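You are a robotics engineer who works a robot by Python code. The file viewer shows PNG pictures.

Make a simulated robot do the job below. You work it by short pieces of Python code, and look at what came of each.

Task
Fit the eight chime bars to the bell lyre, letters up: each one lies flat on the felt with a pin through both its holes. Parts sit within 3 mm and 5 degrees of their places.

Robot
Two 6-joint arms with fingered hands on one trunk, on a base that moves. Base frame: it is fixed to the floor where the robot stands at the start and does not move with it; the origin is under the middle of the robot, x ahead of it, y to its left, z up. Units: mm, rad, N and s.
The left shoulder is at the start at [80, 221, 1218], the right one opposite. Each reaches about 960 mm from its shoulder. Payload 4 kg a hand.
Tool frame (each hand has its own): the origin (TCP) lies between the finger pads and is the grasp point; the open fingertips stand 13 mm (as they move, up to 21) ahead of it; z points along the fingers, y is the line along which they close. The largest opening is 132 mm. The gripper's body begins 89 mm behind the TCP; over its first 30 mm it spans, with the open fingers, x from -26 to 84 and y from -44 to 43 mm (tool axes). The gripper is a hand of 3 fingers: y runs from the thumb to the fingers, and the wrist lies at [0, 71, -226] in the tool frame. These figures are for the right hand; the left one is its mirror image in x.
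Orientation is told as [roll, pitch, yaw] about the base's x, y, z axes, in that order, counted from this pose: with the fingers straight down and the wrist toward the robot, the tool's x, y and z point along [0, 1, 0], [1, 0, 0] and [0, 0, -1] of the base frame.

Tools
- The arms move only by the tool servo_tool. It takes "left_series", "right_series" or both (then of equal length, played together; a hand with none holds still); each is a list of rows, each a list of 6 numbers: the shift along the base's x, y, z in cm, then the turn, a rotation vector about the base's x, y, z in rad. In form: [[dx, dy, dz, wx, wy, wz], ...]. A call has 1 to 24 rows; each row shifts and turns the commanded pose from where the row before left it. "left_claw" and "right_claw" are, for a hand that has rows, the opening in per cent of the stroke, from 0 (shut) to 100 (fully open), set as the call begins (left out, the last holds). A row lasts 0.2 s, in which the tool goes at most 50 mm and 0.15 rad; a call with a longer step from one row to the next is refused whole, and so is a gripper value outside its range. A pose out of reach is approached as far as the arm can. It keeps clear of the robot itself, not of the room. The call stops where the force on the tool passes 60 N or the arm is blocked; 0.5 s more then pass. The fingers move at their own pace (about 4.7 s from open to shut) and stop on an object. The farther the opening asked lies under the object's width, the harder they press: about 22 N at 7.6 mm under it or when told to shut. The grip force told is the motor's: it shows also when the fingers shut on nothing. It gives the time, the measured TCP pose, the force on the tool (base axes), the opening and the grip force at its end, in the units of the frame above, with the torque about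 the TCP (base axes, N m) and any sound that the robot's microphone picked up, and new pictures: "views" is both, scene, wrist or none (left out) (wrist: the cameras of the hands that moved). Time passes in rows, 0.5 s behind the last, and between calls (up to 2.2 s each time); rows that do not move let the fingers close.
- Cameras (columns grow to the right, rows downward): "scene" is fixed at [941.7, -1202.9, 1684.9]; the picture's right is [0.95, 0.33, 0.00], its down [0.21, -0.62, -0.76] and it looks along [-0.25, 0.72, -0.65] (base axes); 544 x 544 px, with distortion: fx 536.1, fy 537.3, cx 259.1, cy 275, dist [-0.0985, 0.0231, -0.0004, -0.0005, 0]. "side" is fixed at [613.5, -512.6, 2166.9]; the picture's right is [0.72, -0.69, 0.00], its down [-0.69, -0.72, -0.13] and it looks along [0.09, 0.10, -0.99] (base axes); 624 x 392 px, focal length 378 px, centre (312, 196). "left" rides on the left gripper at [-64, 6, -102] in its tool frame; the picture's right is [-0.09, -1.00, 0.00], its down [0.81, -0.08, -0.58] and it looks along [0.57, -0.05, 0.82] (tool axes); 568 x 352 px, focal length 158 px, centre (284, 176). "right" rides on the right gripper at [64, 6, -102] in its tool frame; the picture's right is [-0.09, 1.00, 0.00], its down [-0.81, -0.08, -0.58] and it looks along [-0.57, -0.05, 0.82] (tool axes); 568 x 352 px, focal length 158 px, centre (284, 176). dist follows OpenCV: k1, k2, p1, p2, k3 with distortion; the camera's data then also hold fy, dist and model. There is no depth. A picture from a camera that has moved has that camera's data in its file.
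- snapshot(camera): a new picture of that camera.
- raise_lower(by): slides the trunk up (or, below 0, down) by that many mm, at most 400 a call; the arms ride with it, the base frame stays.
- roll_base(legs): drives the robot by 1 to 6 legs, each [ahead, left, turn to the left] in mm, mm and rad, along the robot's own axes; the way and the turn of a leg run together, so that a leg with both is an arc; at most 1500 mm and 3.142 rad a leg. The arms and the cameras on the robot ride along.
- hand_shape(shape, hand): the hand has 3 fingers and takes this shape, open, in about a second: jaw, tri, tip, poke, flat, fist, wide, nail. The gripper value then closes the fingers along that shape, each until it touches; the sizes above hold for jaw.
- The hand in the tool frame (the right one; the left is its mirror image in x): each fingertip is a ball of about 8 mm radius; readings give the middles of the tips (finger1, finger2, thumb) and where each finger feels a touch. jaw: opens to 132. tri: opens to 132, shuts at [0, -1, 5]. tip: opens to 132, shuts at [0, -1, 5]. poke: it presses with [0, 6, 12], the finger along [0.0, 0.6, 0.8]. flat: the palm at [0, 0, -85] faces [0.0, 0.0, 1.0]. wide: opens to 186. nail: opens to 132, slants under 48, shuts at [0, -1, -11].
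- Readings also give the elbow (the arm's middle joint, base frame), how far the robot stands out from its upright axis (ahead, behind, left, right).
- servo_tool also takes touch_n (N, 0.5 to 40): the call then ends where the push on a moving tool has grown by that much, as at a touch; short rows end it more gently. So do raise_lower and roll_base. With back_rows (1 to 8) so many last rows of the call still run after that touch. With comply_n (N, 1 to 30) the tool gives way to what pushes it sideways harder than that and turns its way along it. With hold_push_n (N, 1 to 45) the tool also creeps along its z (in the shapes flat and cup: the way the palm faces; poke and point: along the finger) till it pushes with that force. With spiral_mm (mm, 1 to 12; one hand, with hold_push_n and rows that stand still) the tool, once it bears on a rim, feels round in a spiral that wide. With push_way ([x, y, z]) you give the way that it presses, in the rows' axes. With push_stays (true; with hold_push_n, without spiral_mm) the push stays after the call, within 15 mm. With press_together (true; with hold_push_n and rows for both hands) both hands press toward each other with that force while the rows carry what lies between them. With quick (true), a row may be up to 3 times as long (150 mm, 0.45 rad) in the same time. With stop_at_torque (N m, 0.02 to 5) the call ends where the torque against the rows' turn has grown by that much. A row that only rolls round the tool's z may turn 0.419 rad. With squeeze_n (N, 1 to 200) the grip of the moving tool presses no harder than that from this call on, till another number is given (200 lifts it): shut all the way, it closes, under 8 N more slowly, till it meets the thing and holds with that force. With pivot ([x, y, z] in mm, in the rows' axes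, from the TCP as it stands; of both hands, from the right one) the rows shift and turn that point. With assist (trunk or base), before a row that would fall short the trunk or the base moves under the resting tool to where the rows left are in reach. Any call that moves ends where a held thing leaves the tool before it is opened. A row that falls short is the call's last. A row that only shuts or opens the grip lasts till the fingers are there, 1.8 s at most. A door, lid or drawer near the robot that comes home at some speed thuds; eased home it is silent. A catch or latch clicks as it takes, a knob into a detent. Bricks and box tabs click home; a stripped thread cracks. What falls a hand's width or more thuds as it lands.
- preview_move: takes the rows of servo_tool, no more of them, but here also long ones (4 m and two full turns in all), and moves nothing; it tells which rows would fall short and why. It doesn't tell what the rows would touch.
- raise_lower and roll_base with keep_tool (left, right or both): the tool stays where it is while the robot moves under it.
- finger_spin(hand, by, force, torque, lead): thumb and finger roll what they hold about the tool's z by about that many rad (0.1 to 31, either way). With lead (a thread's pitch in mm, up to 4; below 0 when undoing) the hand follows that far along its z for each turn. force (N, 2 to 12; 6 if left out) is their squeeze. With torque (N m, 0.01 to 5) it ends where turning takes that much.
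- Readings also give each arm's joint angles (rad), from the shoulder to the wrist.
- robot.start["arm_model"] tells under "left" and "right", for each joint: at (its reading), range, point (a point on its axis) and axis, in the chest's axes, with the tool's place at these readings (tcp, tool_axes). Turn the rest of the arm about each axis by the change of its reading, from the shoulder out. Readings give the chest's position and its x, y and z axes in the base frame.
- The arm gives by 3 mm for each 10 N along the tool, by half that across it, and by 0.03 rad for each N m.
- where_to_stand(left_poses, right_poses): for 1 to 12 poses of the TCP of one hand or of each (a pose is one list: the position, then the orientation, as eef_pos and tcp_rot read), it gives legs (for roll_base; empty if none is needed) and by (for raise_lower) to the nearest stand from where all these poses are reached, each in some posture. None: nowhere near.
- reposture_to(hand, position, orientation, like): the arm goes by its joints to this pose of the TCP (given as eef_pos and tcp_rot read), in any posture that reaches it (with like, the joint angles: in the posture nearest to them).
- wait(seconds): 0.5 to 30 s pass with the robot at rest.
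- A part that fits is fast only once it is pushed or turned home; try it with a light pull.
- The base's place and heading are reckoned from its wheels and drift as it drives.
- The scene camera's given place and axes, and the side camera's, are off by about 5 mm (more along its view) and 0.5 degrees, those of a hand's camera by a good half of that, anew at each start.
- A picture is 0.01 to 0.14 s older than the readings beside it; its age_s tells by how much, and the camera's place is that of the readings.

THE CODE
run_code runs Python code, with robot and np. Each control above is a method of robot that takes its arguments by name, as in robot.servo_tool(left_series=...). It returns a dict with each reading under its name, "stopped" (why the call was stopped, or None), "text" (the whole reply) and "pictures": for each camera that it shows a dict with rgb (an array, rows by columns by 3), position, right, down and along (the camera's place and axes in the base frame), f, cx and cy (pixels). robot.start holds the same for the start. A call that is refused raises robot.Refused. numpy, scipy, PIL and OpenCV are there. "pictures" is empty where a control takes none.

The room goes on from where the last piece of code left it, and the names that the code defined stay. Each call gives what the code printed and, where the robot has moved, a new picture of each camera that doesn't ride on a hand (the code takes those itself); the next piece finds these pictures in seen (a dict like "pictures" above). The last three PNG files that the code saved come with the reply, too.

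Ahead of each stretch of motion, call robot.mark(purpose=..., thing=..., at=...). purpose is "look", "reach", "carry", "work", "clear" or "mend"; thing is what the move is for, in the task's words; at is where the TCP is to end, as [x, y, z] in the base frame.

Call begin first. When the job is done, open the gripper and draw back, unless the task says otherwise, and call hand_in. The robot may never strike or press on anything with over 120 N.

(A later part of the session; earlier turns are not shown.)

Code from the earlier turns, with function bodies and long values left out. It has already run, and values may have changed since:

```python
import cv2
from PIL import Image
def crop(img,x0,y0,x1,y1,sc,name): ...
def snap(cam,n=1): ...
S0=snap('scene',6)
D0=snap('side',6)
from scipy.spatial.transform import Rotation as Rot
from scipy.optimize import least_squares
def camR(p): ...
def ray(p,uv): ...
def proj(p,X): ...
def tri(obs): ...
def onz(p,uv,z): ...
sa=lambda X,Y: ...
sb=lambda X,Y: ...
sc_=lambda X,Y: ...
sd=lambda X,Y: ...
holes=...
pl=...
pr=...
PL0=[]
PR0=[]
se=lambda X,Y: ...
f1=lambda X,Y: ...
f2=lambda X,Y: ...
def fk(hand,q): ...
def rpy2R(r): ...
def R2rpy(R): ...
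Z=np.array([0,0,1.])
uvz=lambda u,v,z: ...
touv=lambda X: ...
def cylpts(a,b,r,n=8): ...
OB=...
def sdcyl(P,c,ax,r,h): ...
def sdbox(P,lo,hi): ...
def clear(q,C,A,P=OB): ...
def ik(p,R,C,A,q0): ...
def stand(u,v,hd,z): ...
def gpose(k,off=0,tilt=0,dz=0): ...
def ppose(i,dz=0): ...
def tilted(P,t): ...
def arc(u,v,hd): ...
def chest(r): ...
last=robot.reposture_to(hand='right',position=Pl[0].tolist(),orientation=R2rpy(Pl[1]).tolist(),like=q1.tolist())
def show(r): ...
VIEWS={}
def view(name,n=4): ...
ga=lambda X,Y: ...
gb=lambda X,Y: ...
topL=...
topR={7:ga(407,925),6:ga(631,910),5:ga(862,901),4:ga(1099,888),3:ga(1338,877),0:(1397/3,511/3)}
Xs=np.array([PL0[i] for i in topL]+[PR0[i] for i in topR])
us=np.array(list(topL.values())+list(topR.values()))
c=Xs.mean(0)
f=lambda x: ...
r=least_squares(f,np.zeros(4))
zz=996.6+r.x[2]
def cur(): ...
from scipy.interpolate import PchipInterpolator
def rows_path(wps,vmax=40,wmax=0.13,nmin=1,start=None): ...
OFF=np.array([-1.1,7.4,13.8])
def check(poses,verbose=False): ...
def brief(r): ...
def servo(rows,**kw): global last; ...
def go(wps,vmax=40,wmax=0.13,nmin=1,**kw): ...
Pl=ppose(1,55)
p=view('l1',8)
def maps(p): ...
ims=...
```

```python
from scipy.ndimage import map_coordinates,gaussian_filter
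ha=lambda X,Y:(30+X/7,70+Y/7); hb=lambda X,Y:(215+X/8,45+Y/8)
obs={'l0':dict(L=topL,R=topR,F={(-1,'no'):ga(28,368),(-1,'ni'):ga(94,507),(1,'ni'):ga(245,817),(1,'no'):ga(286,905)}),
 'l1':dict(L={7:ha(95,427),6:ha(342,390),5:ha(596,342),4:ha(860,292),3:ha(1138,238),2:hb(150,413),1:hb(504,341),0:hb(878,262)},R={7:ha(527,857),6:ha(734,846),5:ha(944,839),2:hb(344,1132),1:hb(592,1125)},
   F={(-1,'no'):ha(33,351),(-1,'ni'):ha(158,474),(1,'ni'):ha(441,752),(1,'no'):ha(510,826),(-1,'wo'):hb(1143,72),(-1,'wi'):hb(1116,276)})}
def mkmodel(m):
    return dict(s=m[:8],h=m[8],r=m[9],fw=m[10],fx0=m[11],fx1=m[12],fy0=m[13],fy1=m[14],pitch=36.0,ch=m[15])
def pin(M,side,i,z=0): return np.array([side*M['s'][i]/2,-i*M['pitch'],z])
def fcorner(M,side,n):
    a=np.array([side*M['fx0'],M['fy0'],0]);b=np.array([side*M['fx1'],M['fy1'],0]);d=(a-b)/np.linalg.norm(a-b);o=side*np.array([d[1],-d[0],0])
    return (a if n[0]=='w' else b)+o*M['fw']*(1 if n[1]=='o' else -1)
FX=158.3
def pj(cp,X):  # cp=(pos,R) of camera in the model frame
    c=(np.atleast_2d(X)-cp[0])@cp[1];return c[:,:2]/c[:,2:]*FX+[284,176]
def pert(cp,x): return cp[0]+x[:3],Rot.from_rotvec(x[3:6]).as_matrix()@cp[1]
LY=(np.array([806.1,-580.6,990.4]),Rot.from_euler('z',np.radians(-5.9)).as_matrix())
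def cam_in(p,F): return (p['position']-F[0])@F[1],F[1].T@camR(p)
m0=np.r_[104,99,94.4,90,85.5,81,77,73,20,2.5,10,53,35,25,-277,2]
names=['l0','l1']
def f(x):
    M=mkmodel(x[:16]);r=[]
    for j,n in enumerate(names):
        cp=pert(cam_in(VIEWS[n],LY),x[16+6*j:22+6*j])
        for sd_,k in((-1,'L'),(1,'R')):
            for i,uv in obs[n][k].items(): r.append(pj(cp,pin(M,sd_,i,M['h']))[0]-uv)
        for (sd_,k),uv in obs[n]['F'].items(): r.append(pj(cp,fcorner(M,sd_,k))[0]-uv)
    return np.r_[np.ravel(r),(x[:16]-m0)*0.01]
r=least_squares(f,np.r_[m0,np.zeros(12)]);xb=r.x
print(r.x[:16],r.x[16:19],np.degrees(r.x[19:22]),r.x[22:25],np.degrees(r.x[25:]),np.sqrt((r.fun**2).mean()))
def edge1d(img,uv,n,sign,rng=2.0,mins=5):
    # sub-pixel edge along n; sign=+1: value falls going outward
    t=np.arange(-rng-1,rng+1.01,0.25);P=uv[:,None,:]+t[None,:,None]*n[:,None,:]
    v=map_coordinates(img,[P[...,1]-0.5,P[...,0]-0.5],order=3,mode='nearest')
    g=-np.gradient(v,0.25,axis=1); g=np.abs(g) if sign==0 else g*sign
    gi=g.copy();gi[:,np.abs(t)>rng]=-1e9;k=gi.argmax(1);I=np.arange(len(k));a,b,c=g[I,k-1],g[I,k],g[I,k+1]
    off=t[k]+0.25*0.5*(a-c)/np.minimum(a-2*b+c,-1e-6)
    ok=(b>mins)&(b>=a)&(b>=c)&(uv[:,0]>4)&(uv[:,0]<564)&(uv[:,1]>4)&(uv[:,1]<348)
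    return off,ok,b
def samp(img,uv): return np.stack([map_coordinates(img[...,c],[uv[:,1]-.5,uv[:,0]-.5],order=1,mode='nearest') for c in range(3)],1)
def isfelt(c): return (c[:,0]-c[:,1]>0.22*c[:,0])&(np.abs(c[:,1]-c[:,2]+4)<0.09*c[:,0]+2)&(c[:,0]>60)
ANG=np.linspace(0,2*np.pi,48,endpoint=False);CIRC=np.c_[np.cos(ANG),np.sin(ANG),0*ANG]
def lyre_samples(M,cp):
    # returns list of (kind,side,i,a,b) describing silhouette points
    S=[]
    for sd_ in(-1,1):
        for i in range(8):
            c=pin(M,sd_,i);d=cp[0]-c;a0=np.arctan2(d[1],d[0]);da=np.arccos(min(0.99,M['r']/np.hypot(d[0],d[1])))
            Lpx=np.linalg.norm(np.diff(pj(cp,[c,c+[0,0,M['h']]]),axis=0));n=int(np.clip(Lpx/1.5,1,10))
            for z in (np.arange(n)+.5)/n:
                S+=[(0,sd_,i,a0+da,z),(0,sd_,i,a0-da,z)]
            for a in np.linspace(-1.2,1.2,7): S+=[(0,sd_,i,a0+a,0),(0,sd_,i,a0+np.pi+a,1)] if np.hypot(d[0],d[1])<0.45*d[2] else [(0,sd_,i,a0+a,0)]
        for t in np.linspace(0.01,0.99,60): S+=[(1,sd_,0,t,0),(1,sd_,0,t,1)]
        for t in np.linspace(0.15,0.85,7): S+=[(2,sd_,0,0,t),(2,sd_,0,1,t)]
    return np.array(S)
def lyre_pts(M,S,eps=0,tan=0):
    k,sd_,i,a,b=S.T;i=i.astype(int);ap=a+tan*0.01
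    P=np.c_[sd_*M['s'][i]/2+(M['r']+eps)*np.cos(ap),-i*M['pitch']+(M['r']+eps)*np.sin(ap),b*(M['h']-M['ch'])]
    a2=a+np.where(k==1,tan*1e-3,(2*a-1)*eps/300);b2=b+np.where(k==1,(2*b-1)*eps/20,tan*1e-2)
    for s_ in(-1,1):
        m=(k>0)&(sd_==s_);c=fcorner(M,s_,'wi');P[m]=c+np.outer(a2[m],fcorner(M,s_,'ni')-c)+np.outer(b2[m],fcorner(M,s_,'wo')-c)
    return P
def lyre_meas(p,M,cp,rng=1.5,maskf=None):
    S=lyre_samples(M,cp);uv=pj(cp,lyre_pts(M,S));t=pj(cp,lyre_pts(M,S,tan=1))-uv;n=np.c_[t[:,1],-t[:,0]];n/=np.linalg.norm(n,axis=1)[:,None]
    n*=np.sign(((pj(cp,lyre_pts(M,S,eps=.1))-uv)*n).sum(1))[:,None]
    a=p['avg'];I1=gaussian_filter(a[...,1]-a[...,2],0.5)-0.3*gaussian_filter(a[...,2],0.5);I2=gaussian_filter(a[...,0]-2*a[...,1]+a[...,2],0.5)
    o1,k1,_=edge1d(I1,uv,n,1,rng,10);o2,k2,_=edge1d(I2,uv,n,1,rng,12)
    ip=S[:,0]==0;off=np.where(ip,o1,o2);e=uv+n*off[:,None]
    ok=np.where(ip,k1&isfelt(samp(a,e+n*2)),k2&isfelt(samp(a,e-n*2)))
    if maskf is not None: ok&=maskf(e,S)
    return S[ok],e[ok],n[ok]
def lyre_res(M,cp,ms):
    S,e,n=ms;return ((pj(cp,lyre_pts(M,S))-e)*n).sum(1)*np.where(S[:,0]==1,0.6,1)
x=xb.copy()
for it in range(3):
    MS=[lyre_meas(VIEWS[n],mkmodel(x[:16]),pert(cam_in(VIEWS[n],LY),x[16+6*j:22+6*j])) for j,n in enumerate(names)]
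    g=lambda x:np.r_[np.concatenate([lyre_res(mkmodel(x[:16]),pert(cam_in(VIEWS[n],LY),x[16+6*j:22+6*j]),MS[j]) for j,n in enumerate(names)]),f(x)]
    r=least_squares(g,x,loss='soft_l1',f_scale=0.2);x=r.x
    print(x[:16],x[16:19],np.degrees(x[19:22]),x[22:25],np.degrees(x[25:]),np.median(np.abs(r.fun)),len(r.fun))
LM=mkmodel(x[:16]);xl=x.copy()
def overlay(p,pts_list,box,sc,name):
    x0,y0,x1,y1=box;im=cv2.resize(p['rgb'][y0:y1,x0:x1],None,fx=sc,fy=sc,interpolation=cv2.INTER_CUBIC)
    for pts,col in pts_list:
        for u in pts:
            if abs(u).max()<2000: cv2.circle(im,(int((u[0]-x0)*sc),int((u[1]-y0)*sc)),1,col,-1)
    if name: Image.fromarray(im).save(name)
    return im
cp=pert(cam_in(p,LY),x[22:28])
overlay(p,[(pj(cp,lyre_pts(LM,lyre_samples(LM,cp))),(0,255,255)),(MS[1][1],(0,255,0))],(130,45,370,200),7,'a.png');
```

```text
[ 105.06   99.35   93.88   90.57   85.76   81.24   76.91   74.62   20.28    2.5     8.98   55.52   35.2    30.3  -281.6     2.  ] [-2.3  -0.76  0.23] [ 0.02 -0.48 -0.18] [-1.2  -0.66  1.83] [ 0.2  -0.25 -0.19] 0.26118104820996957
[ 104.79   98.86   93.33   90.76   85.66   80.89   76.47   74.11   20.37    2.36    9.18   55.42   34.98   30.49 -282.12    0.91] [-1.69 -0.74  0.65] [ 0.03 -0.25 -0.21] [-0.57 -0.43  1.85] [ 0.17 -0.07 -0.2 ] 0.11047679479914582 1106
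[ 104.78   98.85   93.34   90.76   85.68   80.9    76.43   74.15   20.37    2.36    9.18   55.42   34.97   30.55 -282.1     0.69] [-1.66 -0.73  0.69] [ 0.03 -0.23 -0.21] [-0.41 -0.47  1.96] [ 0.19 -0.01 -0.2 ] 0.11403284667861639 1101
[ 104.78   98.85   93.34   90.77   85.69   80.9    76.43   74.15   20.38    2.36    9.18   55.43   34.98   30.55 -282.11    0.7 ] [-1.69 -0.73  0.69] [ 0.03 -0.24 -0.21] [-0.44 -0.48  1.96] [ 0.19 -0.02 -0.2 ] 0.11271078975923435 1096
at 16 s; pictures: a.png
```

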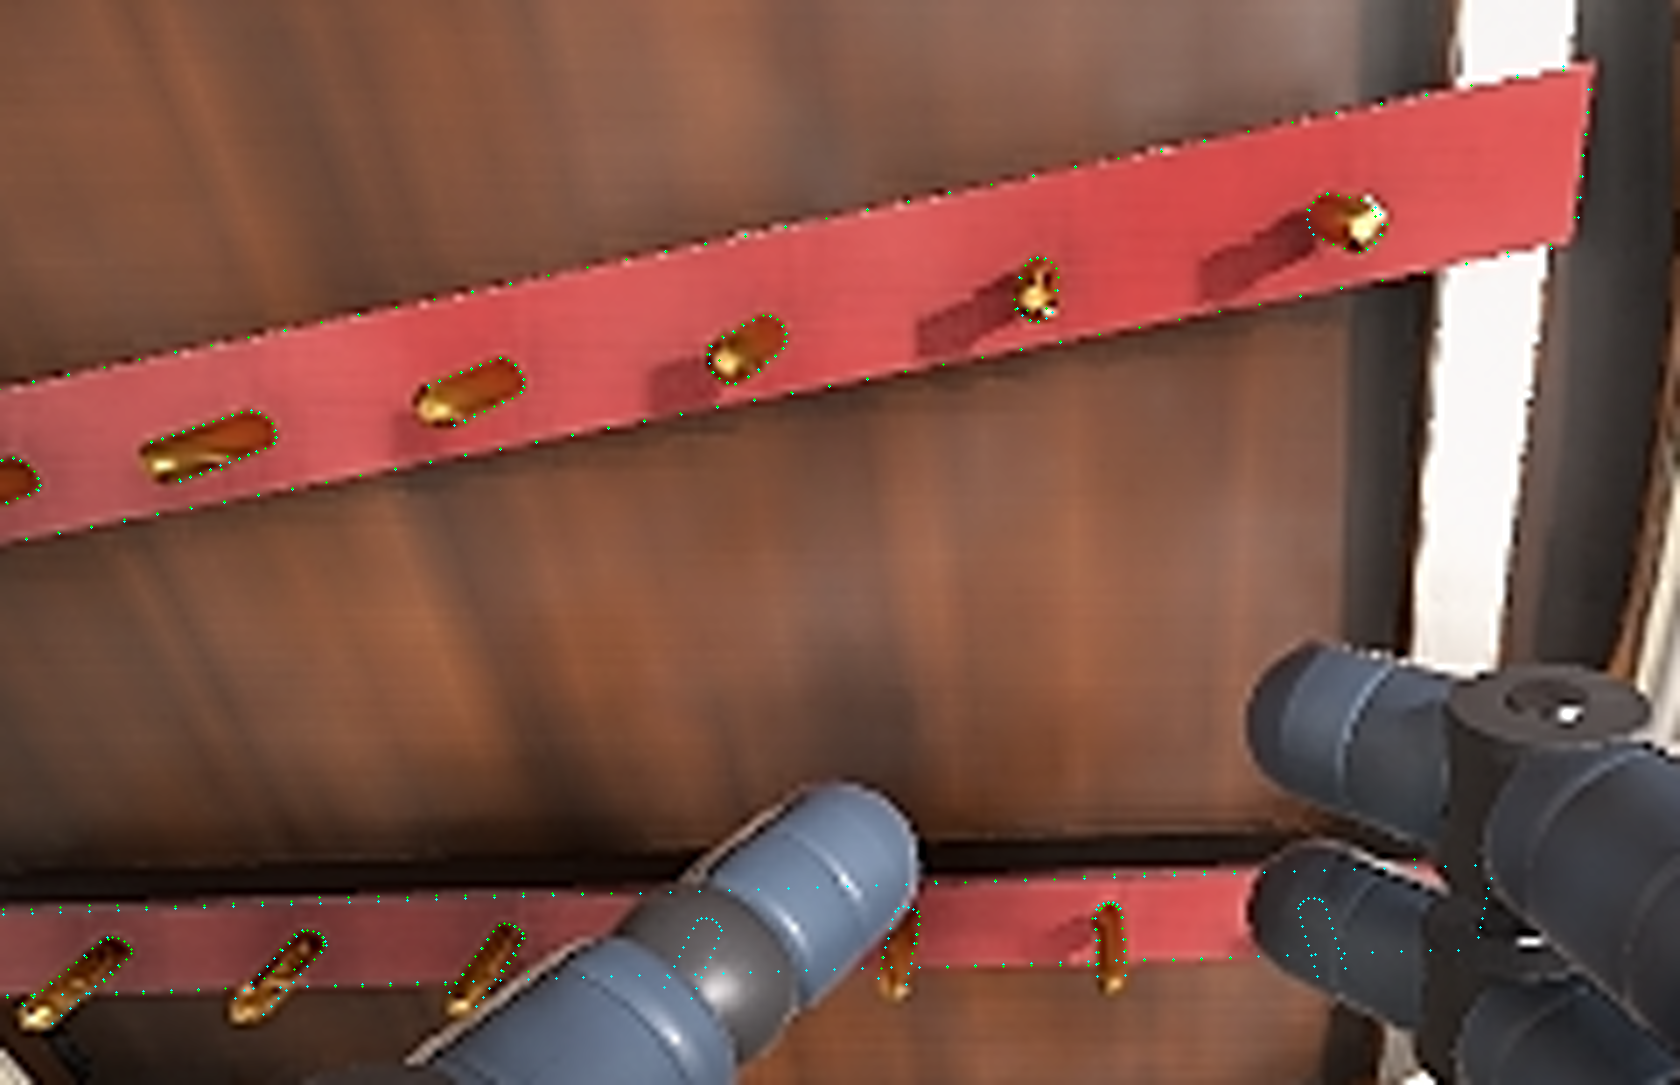

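```python
SEMI=np.array([0,2,4,5,7,9,11,12]);LEN=190*2**(-SEMI/24);LM['s']=LEN*0.552;ORDER='CDEFGABc'
def frame_from(p,cp):  # model frame in base, given camera pose in the model
    R=camR(p)@cp[1].T;return p['position']-R@cp[0],R
Fs=[frame_from(VIEWS[n],pert(cam_in(VIEWS[n],LY),xl[16+6*j:22+6*j])) for j,n in enumerate(names)]
for F in Fs:print(F[0],Rot.from_matrix(F[1]).as_euler('xyz',degrees=True))
LY=(np.array([806.9,-579.8,989.0]),Rot.from_euler('z',np.radians(-5.7)).as_matrix())
def pcam(p,x):
    q=dict(p);R=Rot.from_rotvec(x[3:6]).as_matrix()@camR(p);q['position']=p['position']+x[:3];q['right'],q['down'],q['along']=R.T;return q
pw=lambda sd_,i:LY[0]+LY[1]@pin(LM,sd_,i,19)
free=[(sa(*a),sb(*b)) for k in holes for a,b in holes[k]]+[(f1(516,700),f2(788,712)),(f1(298,218),f2(366,650)),(f1(505,103),f2(116,252))]
keys=[(k,j) for k in holes for j in(0,1)]
hl1={('E',1):(1589,485),('F',1):(1481,586),('c',1):(1408,651),('c',0):(1564,648),('G',1):(1378,700),('G',0):(1540,698)}
X0=np.array([tri([(S0,a),(D0,b)])[0] for a,b in free])+OFF
def f_(x):
    a,b=pcam(S0,x[:6]),pcam(D0,x[6:12]);X=x[12:].reshape(-1,3);r=[]
    for sd_,ls in((-1,pl),(1,pr)):
        W=np.array([pw(sd_,i) for i in range(8)]);r+=[(proj(a,W)-[sc_(*u[0]) for u in ls]).ravel()/.3,(proj(b,W)-[sd(*u[1]) for u in ls]).ravel()/.4]
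    r+=[(proj(a,X)-[u[0] for u in free]).ravel()/.3,(proj(b,X)-[u[1] for u in free]).ravel()/.3]
    r+=[(proj(VIEWS['l1'],X[keys.index(k)])[0]-np.array(v)/3)/1.5 for k,v in hl1.items()]
    return np.concatenate(r+[x[:3]/8,x[3:6]/.009,x[6:9]/8,x[9:12]/.009])
r=least_squares(f_,np.r_[np.zeros(12),X0.ravel()]);print(r.x[:12],np.sqrt((r.fun**2).mean()))
XS,XD=r.x[:6],r.x[6:12];X=r.x[12:].reshape(-1,3);print((X-X0+OFF)[[0,4,14,16,17]])
H1={k:X[2*j:2*j+2] for j,k in enumerate(holes)};print(H1)
OFF=(X-X0+OFF)[16]
# fingertip balls
RC=np.mean([VIEWS[n]['R'].T@camR(VIEWS[n]) for n in names],0);RC=Rot.from_matrix(RC).as_matrix();TC=np.mean([(VIEWS[n]['position']-VIEWS[n]['tcp'])@VIEWS[n]['R'] for n in names],0)
print([(VIEWS[n]['position']-VIEWS[n]['tcp'])@VIEWS[n]['R'] for n in names],[Rot.from_matrix(VIEWS[n]['R'].T@camR(VIEWS[n])@RC.T).as_rotvec(degrees=True) for n in names])
def ballsil(cp,c,r):
    d=np.array(c)-cp[0];D=np.linalg.norm(d);d/=D;e=np.cross(d,[0,1,0]);e/=np.linalg.norm(e);g=np.cross(d,e)
    return pj(cp,c-d*r*r/D+r*np.sqrt(1-r*r/D/D)*(np.outer(np.cos(ANG),e)+np.outer(np.sin(ANG),g)))
tips={'l0':[[12.4,73.8,4.6],[-12.2,74.0,5.3],[-0.2,-75.1,3.8]],'l1':last['right_fingertips']}
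ims=[overlay(VIEWS[n],[(ballsil((TC,RC),np.array(c),8.5),(0,255,0)) for c in tips[n]],(160,120,420,205),6,None) for n in names]
Image.fromarray(np.vstack(ims)).save('a.png')
```

```text
[ 806.54 -579.78  989.35] [-0.03  0.24 -5.69]
[ 806.39 -580.47  988.31] [-0.19  0.02 -5.7 ]
[ 3.07  8.48 11.74  0.   -0.01  0.01 -9.11  4.4  10.59  0.   -0.    0.01] 0.5025602633728565
[[-3.87  6.7  12.11]
 [-3.87  7.4  12.62]
 [-3.58  8.42 13.5 ]
 [-4.72  6.67 12.04]
 [-5.81  5.85 11.77]]
{'A': array([[ 698.68, -232.4 ,  992.53],
       [ 683.54, -310.04,  992.28]]), 'D': array([[ 749.27, -227.42,  992.32],
       [ 731.05, -325.11,  992.62]]), 'C': array([[ 823.46, -233.01,  992.77],
       [ 783.14, -329.9 ,  993.25]]), 'B': array([[ 860.26, -251.68,  992.69],
       [ 849.34, -328.31,  993.82]]), 'E': array([[ 906.19, -259.67,  994.49],
       [ 884.54, -349.64,  993.38]]), 'F': array([[ 950.68, -271.09,  993.04],
       [ 934.21, -361.68,  994.33]]), 'c': array([[ 988.25, -300.4 ,  994.29],
       [ 975.07, -372.83,  994.03]]), 'G': array([[1031.81, -285.23,  993.48],
       [1016.04, -370.48,  994.56]])}
[array([  63.71,    6.56, -103.08]), array([  64.38,    6.96, -102.25])] [array([ 0.03,  0.1 , -0.01]), array([-0.03, -0.1 ,  0.01])]
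at 16 s; pictures: a.png
```

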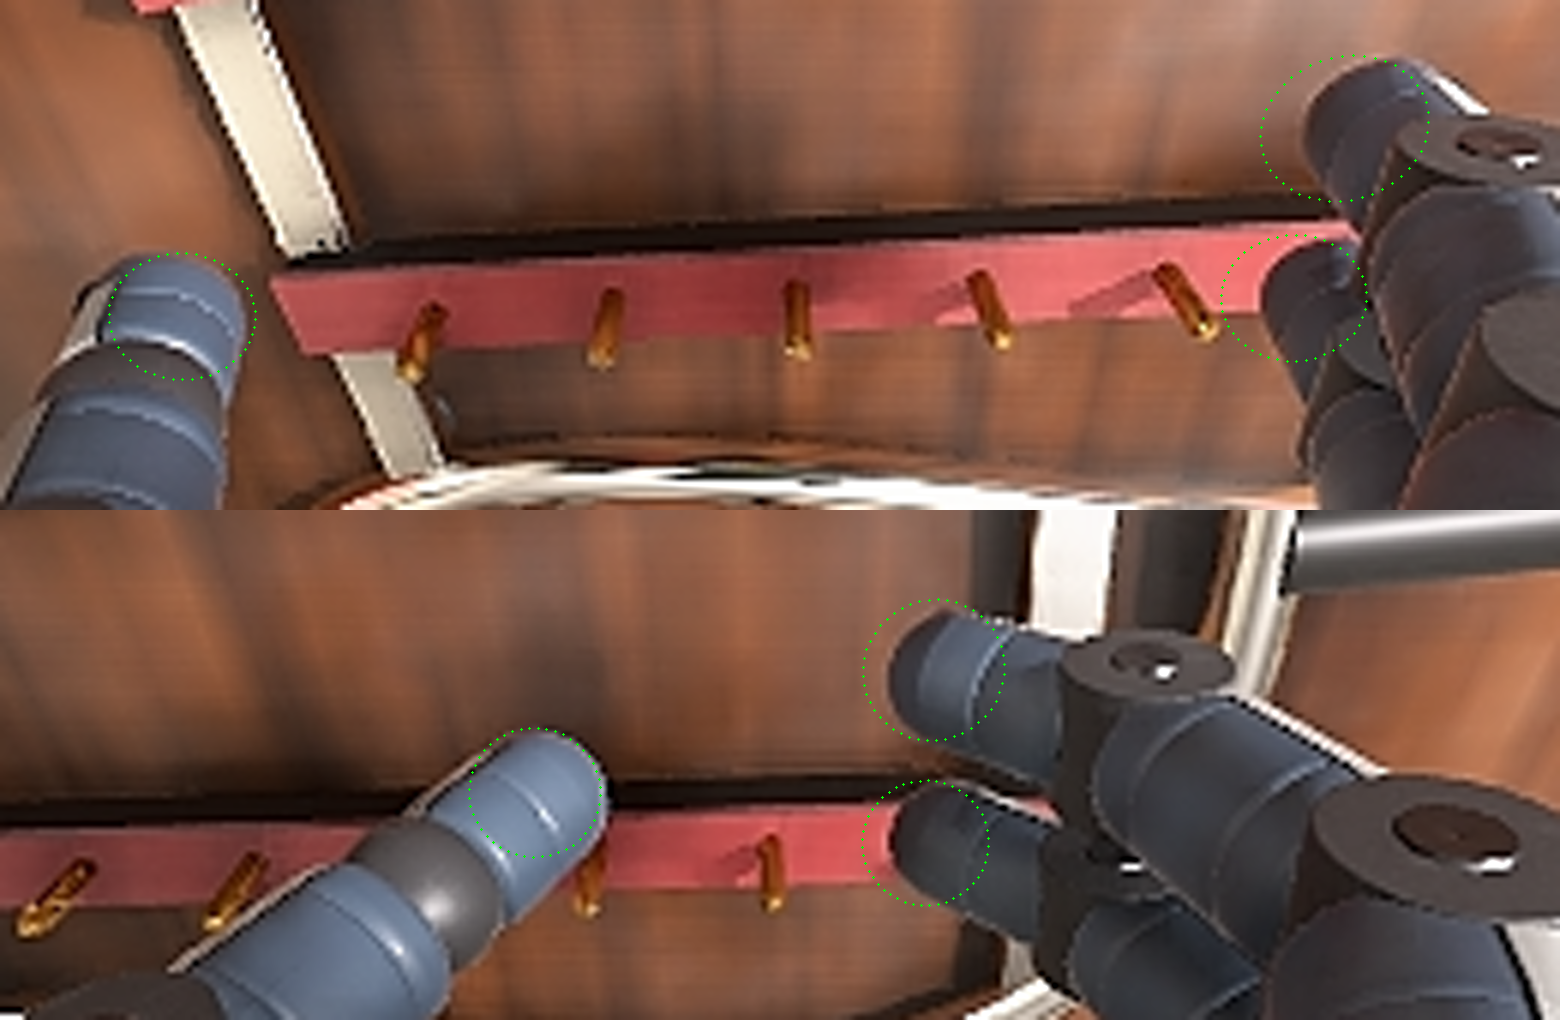

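```python
outl={'l0':[[(1400,60),(1365,65),(1335,80),(1313,103),(1305,128),(1310,152)],[(1335,240),(1305,245),(1278,263),(1263,288),(1263,315)],[(150,256),(180,254),(210,265),(235,290),(246,320)]],
'l1':[[(950,612),(925,620),(900,640),(890,668),(895,698),(912,718)],[(960,783),(930,790),(903,810),(891,840),(900,868)],[(520,735),(545,733),(575,743),(598,768),(608,800),(603,825)]]}
def fb(x):
    r=[]
    for n in outl:
        for j,(c,ps) in enumerate(zip(tips[n],outl[n])):
            for X_,Y_ in ps:
                u=np.array([160+X_/6,120+(Y_-(510 if n=='l1' else 0))/6]);d=RC@np.r_[(u-[284,176])/FX,1];d/=np.linalg.norm(d)
                r.append(np.linalg.norm(np.cross(np.array(c)-TC-x[:3],d))-x[3+(j==2)])
    return np.array(r)
r=least_squares(fb,[0,0,0,8,8]);print(r.x,r.fun.std());TCt=TC+r.x[:3];DC=r.x[:3].copy();print(TCt)
def gp(c,d,tilt,dz=0,depth=4.0,off=0):
    # c: top centre of bar, d: unit vector along bar toward the lyre side
    R=Rot.from_rotvec(np.cross(Z,d)*np.radians(tilt)).as_matrix()@np.array([d,np.cross(-Z,d),-Z]).T
    return c+d*off+Z*(dz-depth)-R@[0,-0.7,4.6],R
def bar0(k):
    h=H1[k];d=h[1]-h[0];d[2]=0;return h.mean(0),d/np.linalg.norm(d)
c,d=bar0('C');Pg=gp(c,d,18,dz=30,off=12)
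mid=(uvz(880,-290,1055),Rot.from_euler('z',-0.45).as_matrix()@Pg[1])
rows,poses=rows_path([mid,Pg]);print(len(rows),check(poses+[gp(c-[0,0,3],d,18,off=3)],True))
```

```text
[-2.03 -2.08  4.05  7.5   8.11] 0.41894135946125793
[ 62.01   4.68 -98.61]
[ 907.45 -445.26 1048.74] [0.99 0.17 0.   1.79 2.4  1.91 1.4 ] 0.0 0.1 243
[ 906.   -432.77 1050.68] [0.96 0.13 0.   1.85 2.42 1.84 1.38] 0.0 0.17 233
[ 903.24 -413.93 1052.53] [0.93 0.07 0.   1.92 2.46 1.75 1.35] 0.0 0.25 220
[ 899.62 -392.38 1053.76] [0.89 0.03 0.   1.97 2.5  1.67 1.32] 0.0 0.34 208
[ 895.28 -368.51 1054.49] [ 0.85 -0.01  0.    2.    2.53  1.59  1.3 ] 0.0 0.33 196
[ 890.36 -342.68 1054.86] [ 0.8  -0.03  0.    2.02  2.57  1.52  1.27] 0.0 0.3 183
[ 884.99 -315.26 1054.99] [ 0.75 -0.04  0.    2.03  2.6   1.46  1.23] 0.0 0.27 168
[ 879.31 -286.59 1054.96] [ 0.7  -0.04  0.    2.02  2.62  1.42  1.19] 0.0 0.24 151
[ 872.04 -254.53 1051.84] [ 0.64 -0.02  0.    2.    2.65  1.39  1.15] 0.0 0.21 128
[ 862.72 -218.26 1044.73] [ 0.57 -0.    0.    1.95  2.67  1.35  1.13] 0.0 0.19 100
[ 851.98 -178.75 1035.08] [0.5  0.02 0.   1.89 2.68 1.31 1.12] 0.0 0.18 69
[ 843.08 -146.61 1026.82] [0.44 0.06 0.   1.83 2.69 1.27 1.11] 0.0 0.17 44
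[ 839.34 -133.09 1023.38] [0.42 0.07 0.   1.8  2.7  1.26 1.11] 0.0 0.16 32
[ 841.11 -124.26  990.38] [0.41 0.08 0.   1.7  2.68 1.18 1.16] 0.0 0.19 24
13 (np.float64(23.9), np.float64(0.1))
at 16 s; pictures: none, as the robot has not moved
```

```python
sh=VIEWS['l1']['R']@DC;print(sh)
LY=(LY[0]+sh,LY[1]);OFF=OFF+sh;H1={k:v+sh for k,v in H1.items()};XS=XS+np.r_[sh,0,0,0];XD=XD+np.r_[sh,0,0,0]
for n in names: VIEWS[n]['position']=VIEWS[n]['position']+VIEWS[n]['R']@DC
def view(name,n=6):
    p=snap('right',n);p['tcp']=np.array(last['right_eef_pos']);p['R']=rpy2R(last['right_tcp_rot']);p['q']=np.array(last['right_joint angles']);p['open']=last['right_opening'];p['tips']=np.array(last['right_fingertips'])
    p['position']=p['position']+p['R']@DC;VIEWS[name]=p;return p
c,d=bar0('C');Pg=gp(c,d,18,dz=28,off=11)
mid=(uvz(880,-290,1052),Rot.from_euler('z',-0.45).as_matrix()@Pg[1])
robot.mark(purpose='reach',thing='chime bar low C',at=gp(c,d,18,off=3)[0].round().tolist())
go([mid,Pg],right_claw=27)
p=view('C0');crop(p['rgb'],0,0,568,352,3,'a.png')
overlay(p,[(proj(p,np.vstack(list(H1.values()))),(255,0,0))],(130,40,440,260),5,'b.png');
```

```text
[ 1.8  -2.31 -4.04]
rows 13 clearance,margin (np.float64(31.4), np.float64(0.1))
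t 18.7 stop None pos [798.1, -293.1, 1019.1] [-0.309, 0.003, 2.755] F [0.3, 0.0, 0.0] M [-0.04, 0.02, 0.04] open 34.9 0.0 [[12.5, 25.3, 5.4], [-12.4, 24.5, 4.0], [0.3, -26.9, 4.4]] chest z 1542.0 {"right joints allow a turn about the tool's z of": [1.222, -0.349]}
at 19 s; pictures: scene, side, a.png, b.png
```

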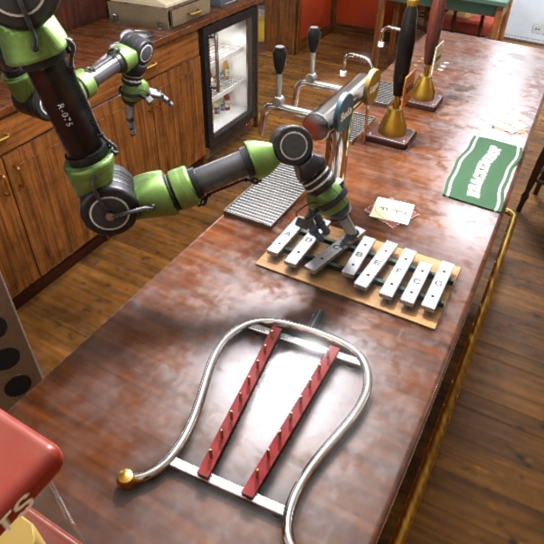

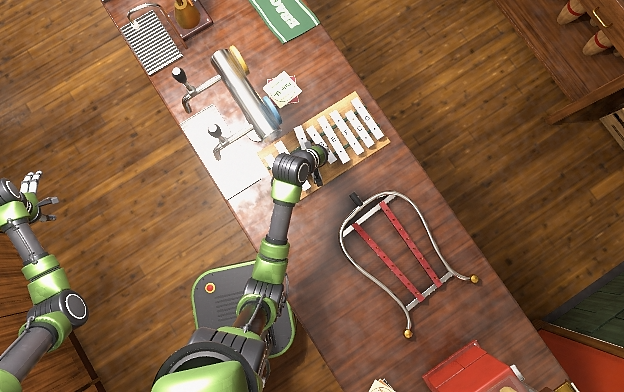

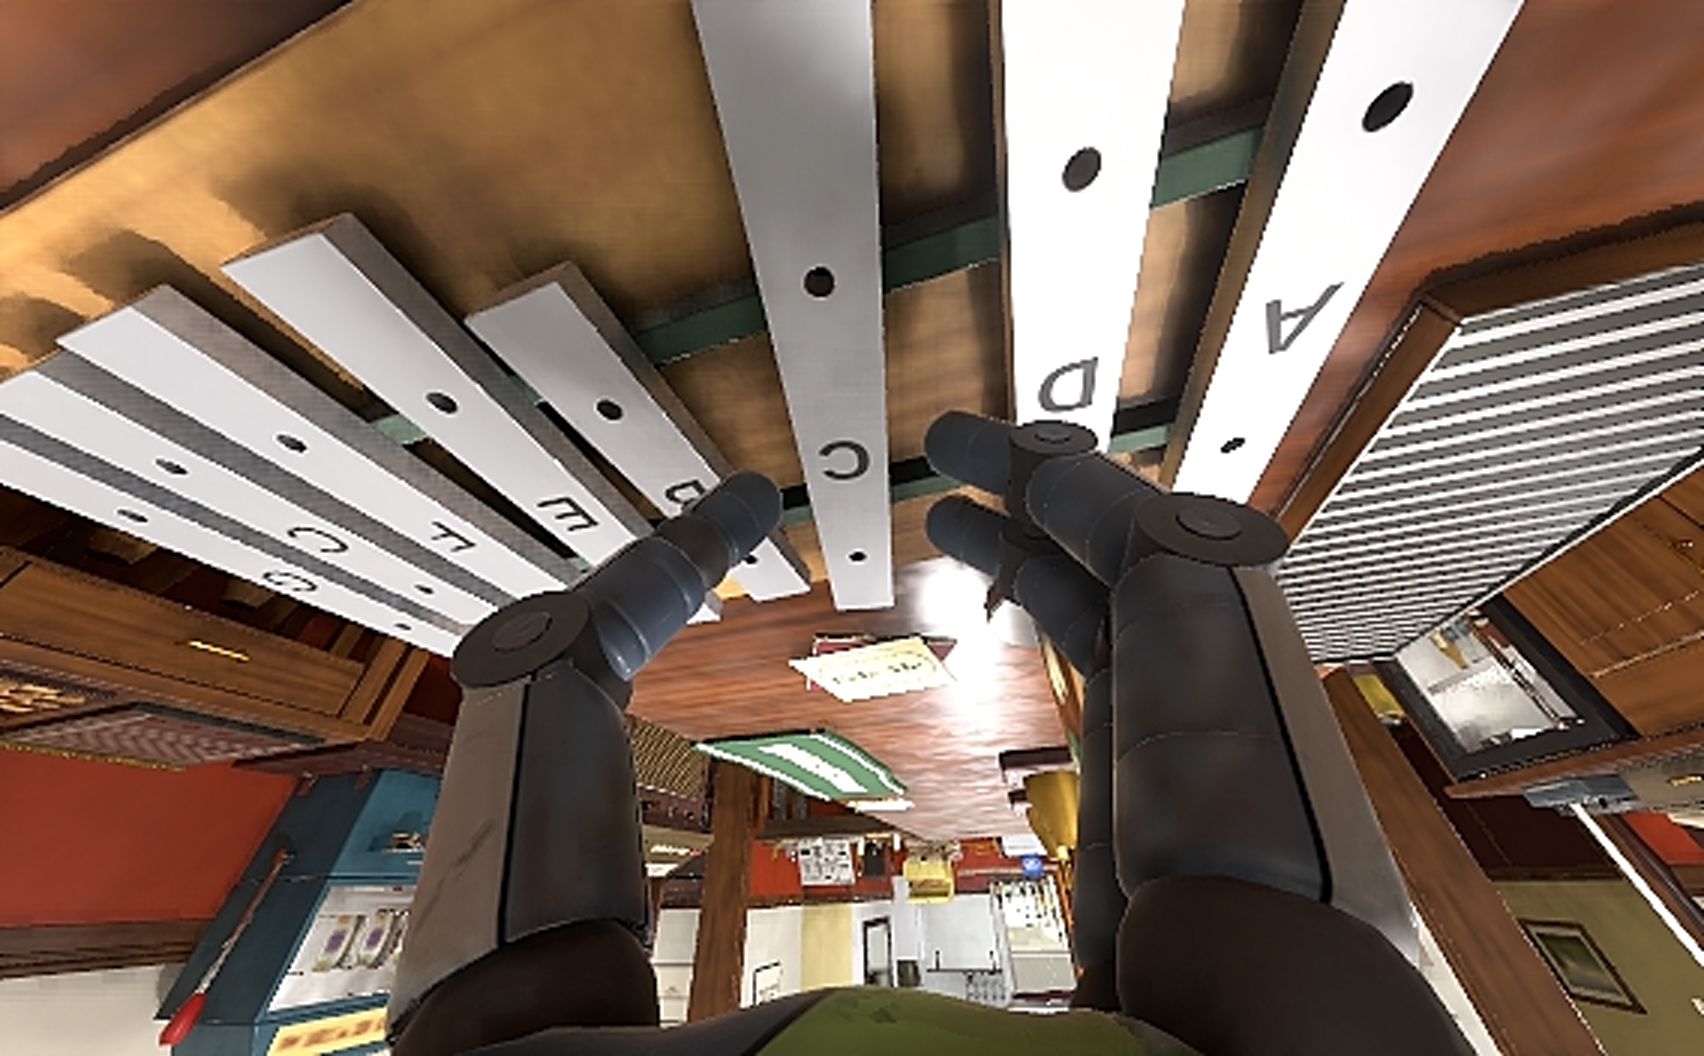

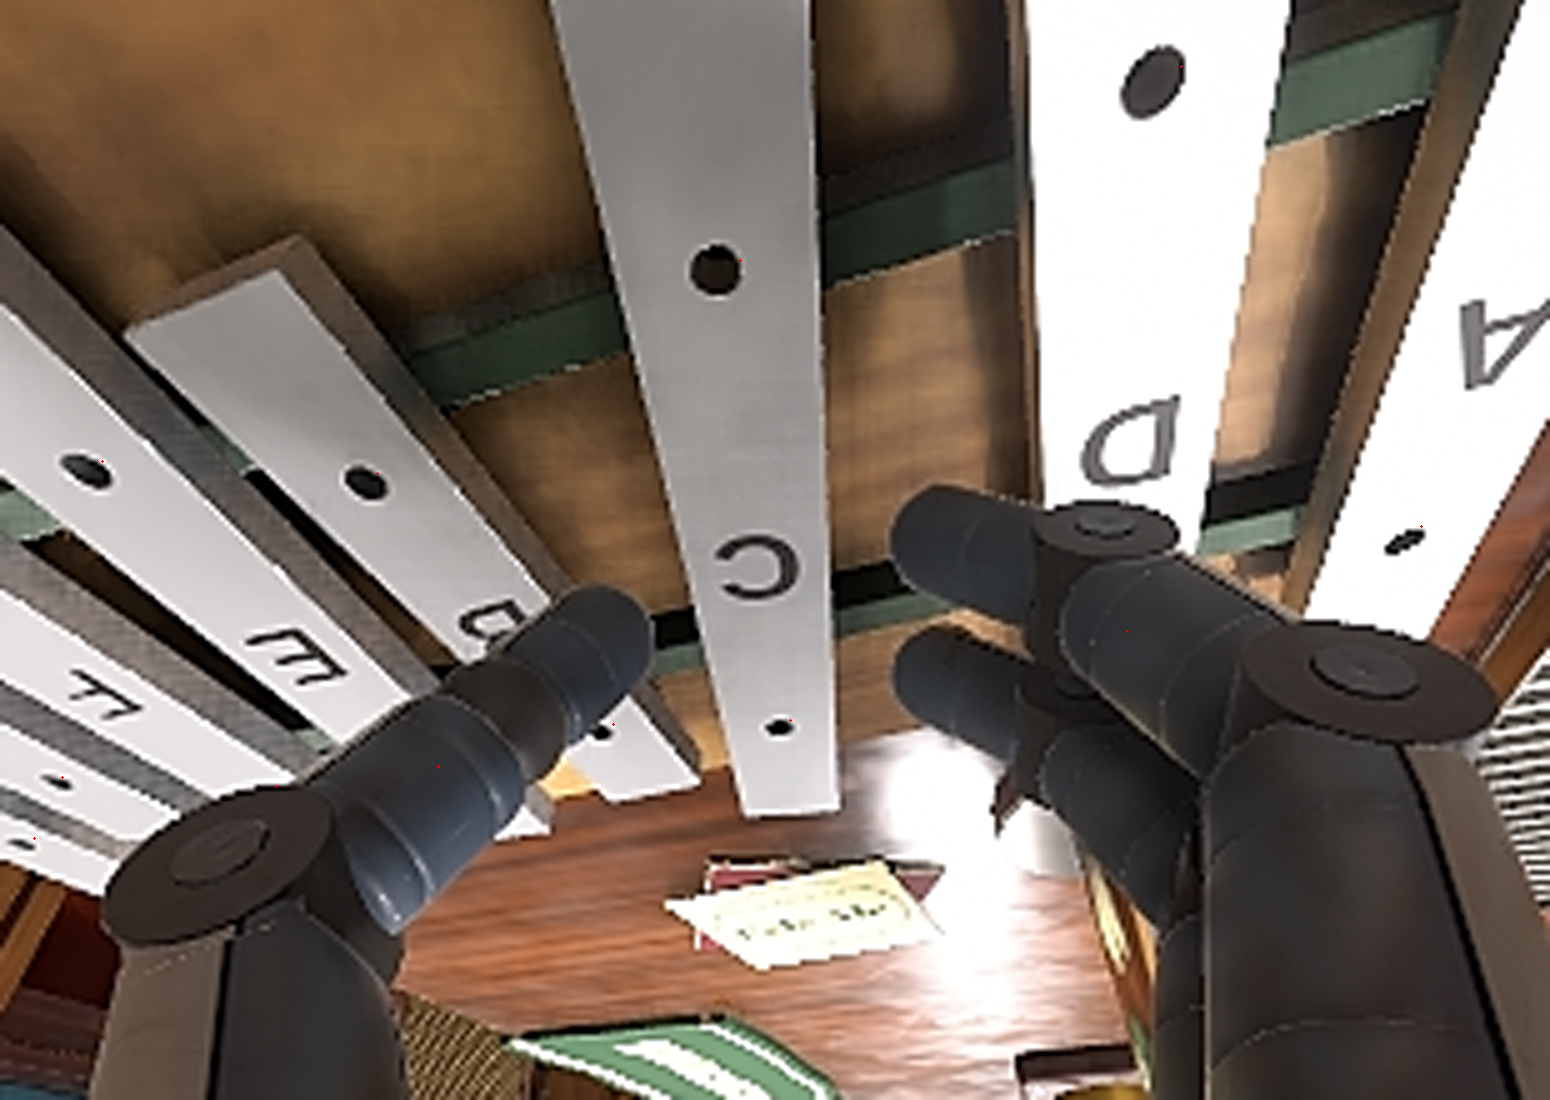

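```python
def lum(p): return p['avg']@[0.3,0.5,0.2]
def hole_c(p,uv,rad=5):
    I=lum(p);x,y=int(uv[0]),int(uv[1]);w=int(rad*2+3);x0,y0=max(0,x-w),max(0,y-w);sub=cv2.resize(I[y0:y+w+1,x0:x+w+1],None,fx=8,fy=8,interpolation=cv2.INTER_CUBIC)
    cy_,cx_=int((uv[1]-y0)*8),int((uv[0]-x0)*8);thr=(sub[cy_,cx_]+np.percentile(sub,70))/2
    n,lab=cv2.connectedComponents((sub<thr).astype(np.uint8));ys,xs=np.nonzero(lab==lab[cy_,cx_]);return np.array([x0+(xs.mean()+.5)/8,y0+(ys.mean()+.5)/8])
hp={('C',1):(819,281),('C',0):(857,556),('D',1):(1081,169),('A',1):(1387,106),('A',0):(1232,445),('B',1):(609,409),('E',1):(442,402),('F',1):(291,443),('c',1):(171,467),('c',0):(423,589),('G',1):(132,516),('G',0):(403,627)}
hp={k:hole_c(p,np.array(v)/3,4 if k[0] in'CDA' else 2) for k,v in hp.items()}
for z in(986,988,990):
    print(z,[(k,round(np.linalg.norm(onz(p,hp[k,0],z)-onz(p,hp[k,1],z))-LM['s'][ORDER.index(k)],2)) for k in'ACcG'])
for k,v in hp.items():print(k,onz(p,v,988),onz(p,v,988)-H1[k[0]][k[1]])
# bar model: frame at top centre, x along bar (toward camera-side hole), z up
BW=25.;BT=8.;HR=3.
def bar_samples(k):
    S=[(0,t,sg) for t in np.linspace(-.49,.49,70) for sg in(-1,1)]+[(1,sg,t) for t in np.linspace(-.8,.8,9) for sg in(-1,1)]+[(2,sg,a) for a in ANG[::2] for sg in(-1,1)]
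    return np.array(S,float)
def bar_pts(k,S,eps=0,tan=0,bw=None,hr=None):
    L=LEN[ORDER.index(k)];bw=bw or BW;hr=hr or HR;t,a,b=S.T
    x=np.where(t==0,a*L+tan*.1,np.where(t==1,a*(L/2+eps),a*L*.276+(hr-eps)*np.cos(b+tan*.01)))
    y=np.where(t==0,b*(bw/2+eps),np.where(t==1,b*bw/2+tan*.1,(hr-eps)*np.sin(b+tan*.01)))
    return np.c_[x,y,0*x]
def bar_meas(p,k,cp,rng):
    S=bar_samples(k);uv=pj(cp,bar_pts(k,S));t=pj(cp,bar_pts(k,S,tan=1))-uv;n=np.c_[t[:,1],-t[:,0]];n/=np.linalg.norm(n,axis=1)[:,None]
    n*=np.sign(((pj(cp,bar_pts(k,S,eps=.1))-uv)*n).sum(1))[:,None]
    I=gaussian_filter(p['avg']@[0.1,0.45,0.45],0.4);off,ok,b=edge1d(I,uv,n,1,rng,18);e=uv+n*off[:,None]
    ci=samp(p['avg'],e-n*2);ok&=(ci.min(1)>75)&(ci.max(1)-ci.min(1)<0.2*ci.max(1))
    return S[ok],e[ok],n[ok]
def bar_frame(c,d): return np.array(c,float),np.array([d,np.cross(Z,d),Z]).T
def fit_flat(p,k,F,free=False,zfix=None):
    x=np.array([0,0,0,0,0,BW,HR],float)
    mk=lambda x:(F[0]+x[:3],Rot.from_euler('z',x[3]).as_matrix()@F[1])
    for rng in(4,2,1.25):
        S,e,n=bar_meas(p,k,cam_in(p,mk(x)),rng)
        g=lambda x:np.r_[((pj(cam_in(p,mk(x)),bar_pts(k,S,bw=x[5],hr=x[6]))-e)*n).sum(1)+x[4],(x[5:]-[BW,HR])*(0.01 if free else 100),x[4]*(100 if free else 2),0 if zfix is None else 30*(F[0][2]+x[2]-zfix)]
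        r=least_squares(g,x,loss='soft_l1',f_scale=0.2);x=r.x
    return mk(x),x,np.median(abs(r.fun)),len(S),e
BF={};pts=[]
for k in 'ADCBEF':
    c,d=bar0(k);c=onz(p,hp[k,1],988)-d*LM['s'][ORDER.index(k)]/2
    F,x,er,n,e=fit_flat(p,k,bar_frame(c,d),True);BF[k]=F;print(k,F[0],np.degrees(np.arctan2(F[1][1,0],F[1][0,0])).round(2),x[4:],round(er,2),n)
    S=bar_samples(k);pts+=[(pj(cam_in(p,F),bar_pts(k,S)),(255,0,0)),(pj(cam_in(p,F),bar_pts(k,S[S[:,0]<2])-[0,0,8]),(0,255,0))]
overlay(p,pts,(10,40,330,215),5,'a.png')
for nm,a,b in[('E',(322,233),(349,213)),('B',(556,281),(570,261)),('F',(132,305),(167,283))]:
    X=onz(p,np.array(a)/3,988);print(nm,least_squares(lambda t:proj(p,X-[0,0,t[0]])[0]-np.array(b)/3,[8]).x)
print('rails',[((onz(p,np.array(u)/3,980)-BF['C'][0])@BF['C'][1]).round(1) for u in[(886,250),(886,292),(755,292),(765,330),(892,487),(892,501),(808,505),(810,520)]])
D1=snap('side',3);crop(D1['rgb'],225,90,345,220,8,'b.png')
```

```text
986 [('A', np.float64(2.91)), ('C', np.float64(4.37)), ('c', np.float64(3.85)), ('G', np.float64(4.51))]
988 [('A', np.float64(1.34)), ('C', np.float64(2.32)), ('c', np.float64(2.39)), ('G', np.float64(2.82))]
990 [('A', np.float64(-0.23)), ('C', np.float64(0.27)), ('c', np.float64(0.92)), ('G', np.float64(1.13))]
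('C', 1) [ 788.71 -332.04  988.  ] [ 3.77  0.17 -1.21]
('C', 0) [ 829.4  -232.87  988.  ] [ 4.14  2.45 -0.73]
('D', 1) [ 735.63 -327.06  988.  ] [ 2.78  0.35 -0.58]
('A', 1) [ 687.67 -311.98  988.  ] [ 2.33  0.36 -0.23]
('A', 0) [ 702.45 -231.11  988.  ] [ 1.97  3.6  -0.49]
('B', 1) [ 855.82 -329.3   988.  ] [ 4.68  1.32 -1.78]
('E', 1) [ 891.91 -351.62  988.  ] [ 5.57  0.33 -1.34]
('F', 1) [ 943.31 -363.3   988.  ] [ 7.3   0.69 -2.29]
('c', 1) [ 985.38 -375.38  988.  ] [ 8.51 -0.24 -1.99]
('c', 0) [ 998.97 -300.05  988.  ] [ 8.92  2.66 -2.25]
('G', 1) [1028.3  -372.83  988.  ] [10.47 -0.05 -2.52]
('G', 0) [1044.35 -285.8   988.  ] [10.74  1.74 -1.43]
A [ 696.18 -273.17  989.82] -100.27 [ 0.   25.86  3.17] 0.11 161
D [ 748.14 -282.11  995.79] -102.25 [-0.   24.99  3.05] 0.05 17
C [ 808.03 -284.39  990.31] -112.37 [ 0.   25.94  3.12] 0.11 195
B [ 859.73 -292.46  990.22] -98.59 [ 0.   26.21  3.05] 0.09 164
E [ 900.48 -306.65  990.17] -103.71 [ 0.   26.4   3.17] 0.1 138
F [ 948.02 -318.91  990.11] -100.38 [-0.   26.74  2.93] 0.08 151
E [8.96]
B [9.2]
F [9.16]
rails [array([ 53.2, -14.7, -10.3]), array([ 43.9, -14.4, -10.3]), array([ 47. ,  16.4, -10.3]), array([ 37.3,  16.2, -10.3]), array([-25.2, -14.6, -10.3]), array([-32.8, -14.4, -10.3]), array([-31.5,  16.4, -10.3]), array([-40.4,  17. , -10.3])]
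at 19 s; pictures: a.png, b.png
```

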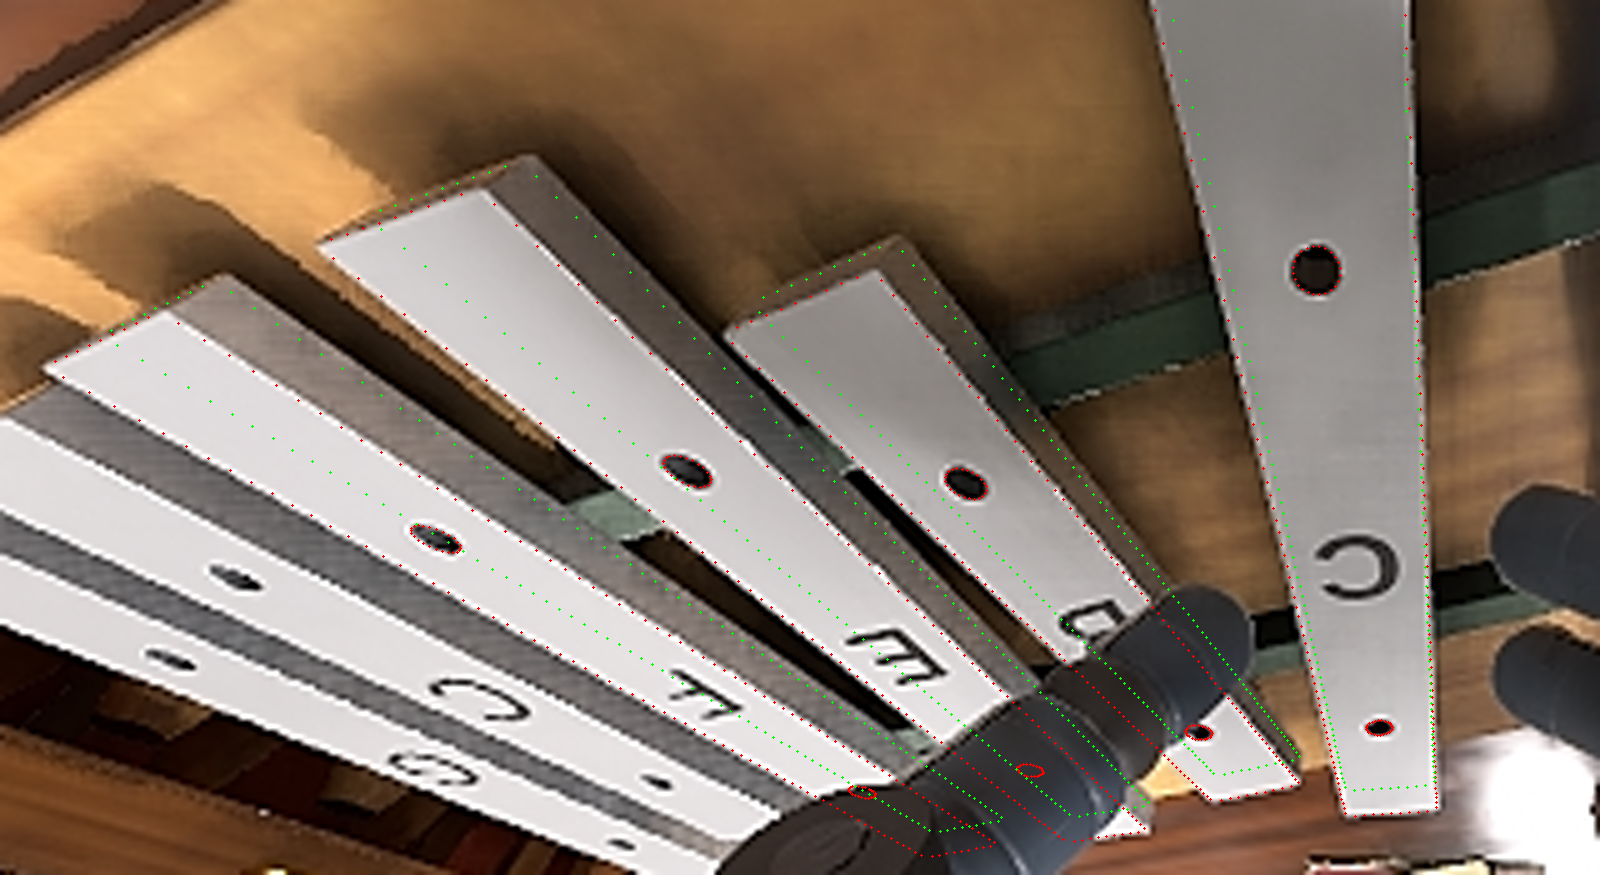

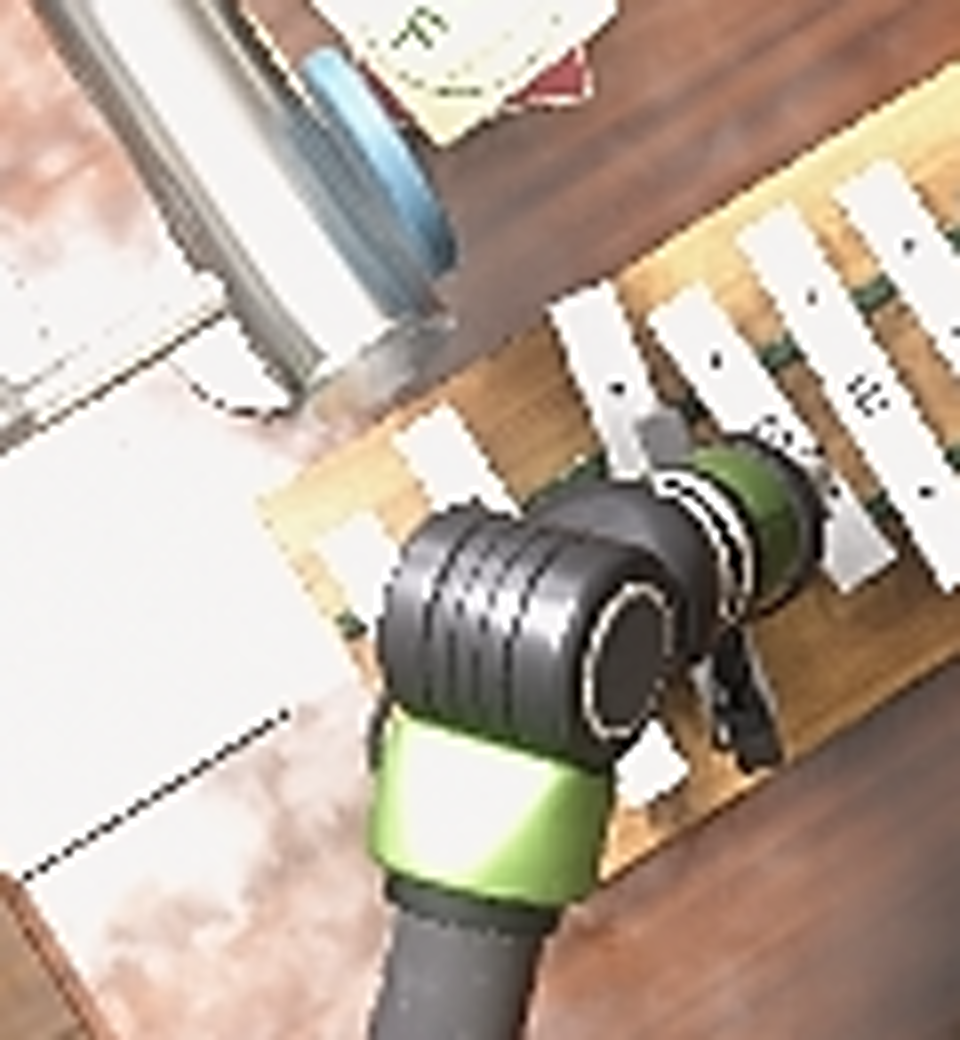

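```python
BW=26.;BT=9.;HR=3.1
OFF=OFF+np.array([4,6,0])
F=BF['C'];Pg=gp(F[0],F[1][:,0],14.5,depth=4.5,off=10)
go([Pg],vmax=12,nmin=4)
p=view('C1')
Fn,x,er,n,e=fit_flat(p,'C',F);print(Fn[0],x,er,n)
print('tips in bar',(p['tcp']+p['tips']@p['R'].T-Fn[0])@Fn[1])
crop(p['rgb'],130,0,440,240,5,'a.png')
```

```text
rows 4 clearance,margin (np.float64(24.2), np.float64(0.17))
t 19.9 stop None pos [804.0, -296.4, 992.5] [-0.253, -0.001, 2.754] F [-0.8, 0.5, 1.3] M [0.01, 0.02, 0.01] open 34.9 0.0 [[12.5, 25.3, 5.4], [-12.4, 24.5, 4.0], [0.3, -26.9, 4.4]] chest z 1542.0 {"right joints allow a turn about the tool's z of": [1.222, -0.349]}
[ 807.62 -285.42  989.76] [-0.41 -1.03 -0.55 -0.    0.01 26.    3.1 ] 0.14157566920715509 196
tips in bar [[ 22.36 -24.44  -5.59]
 [ -1.4  -23.71   2.  ]
 [ 10.64  27.73  -1.62]]
at 20 s; pictures: scene, side, a.png
```

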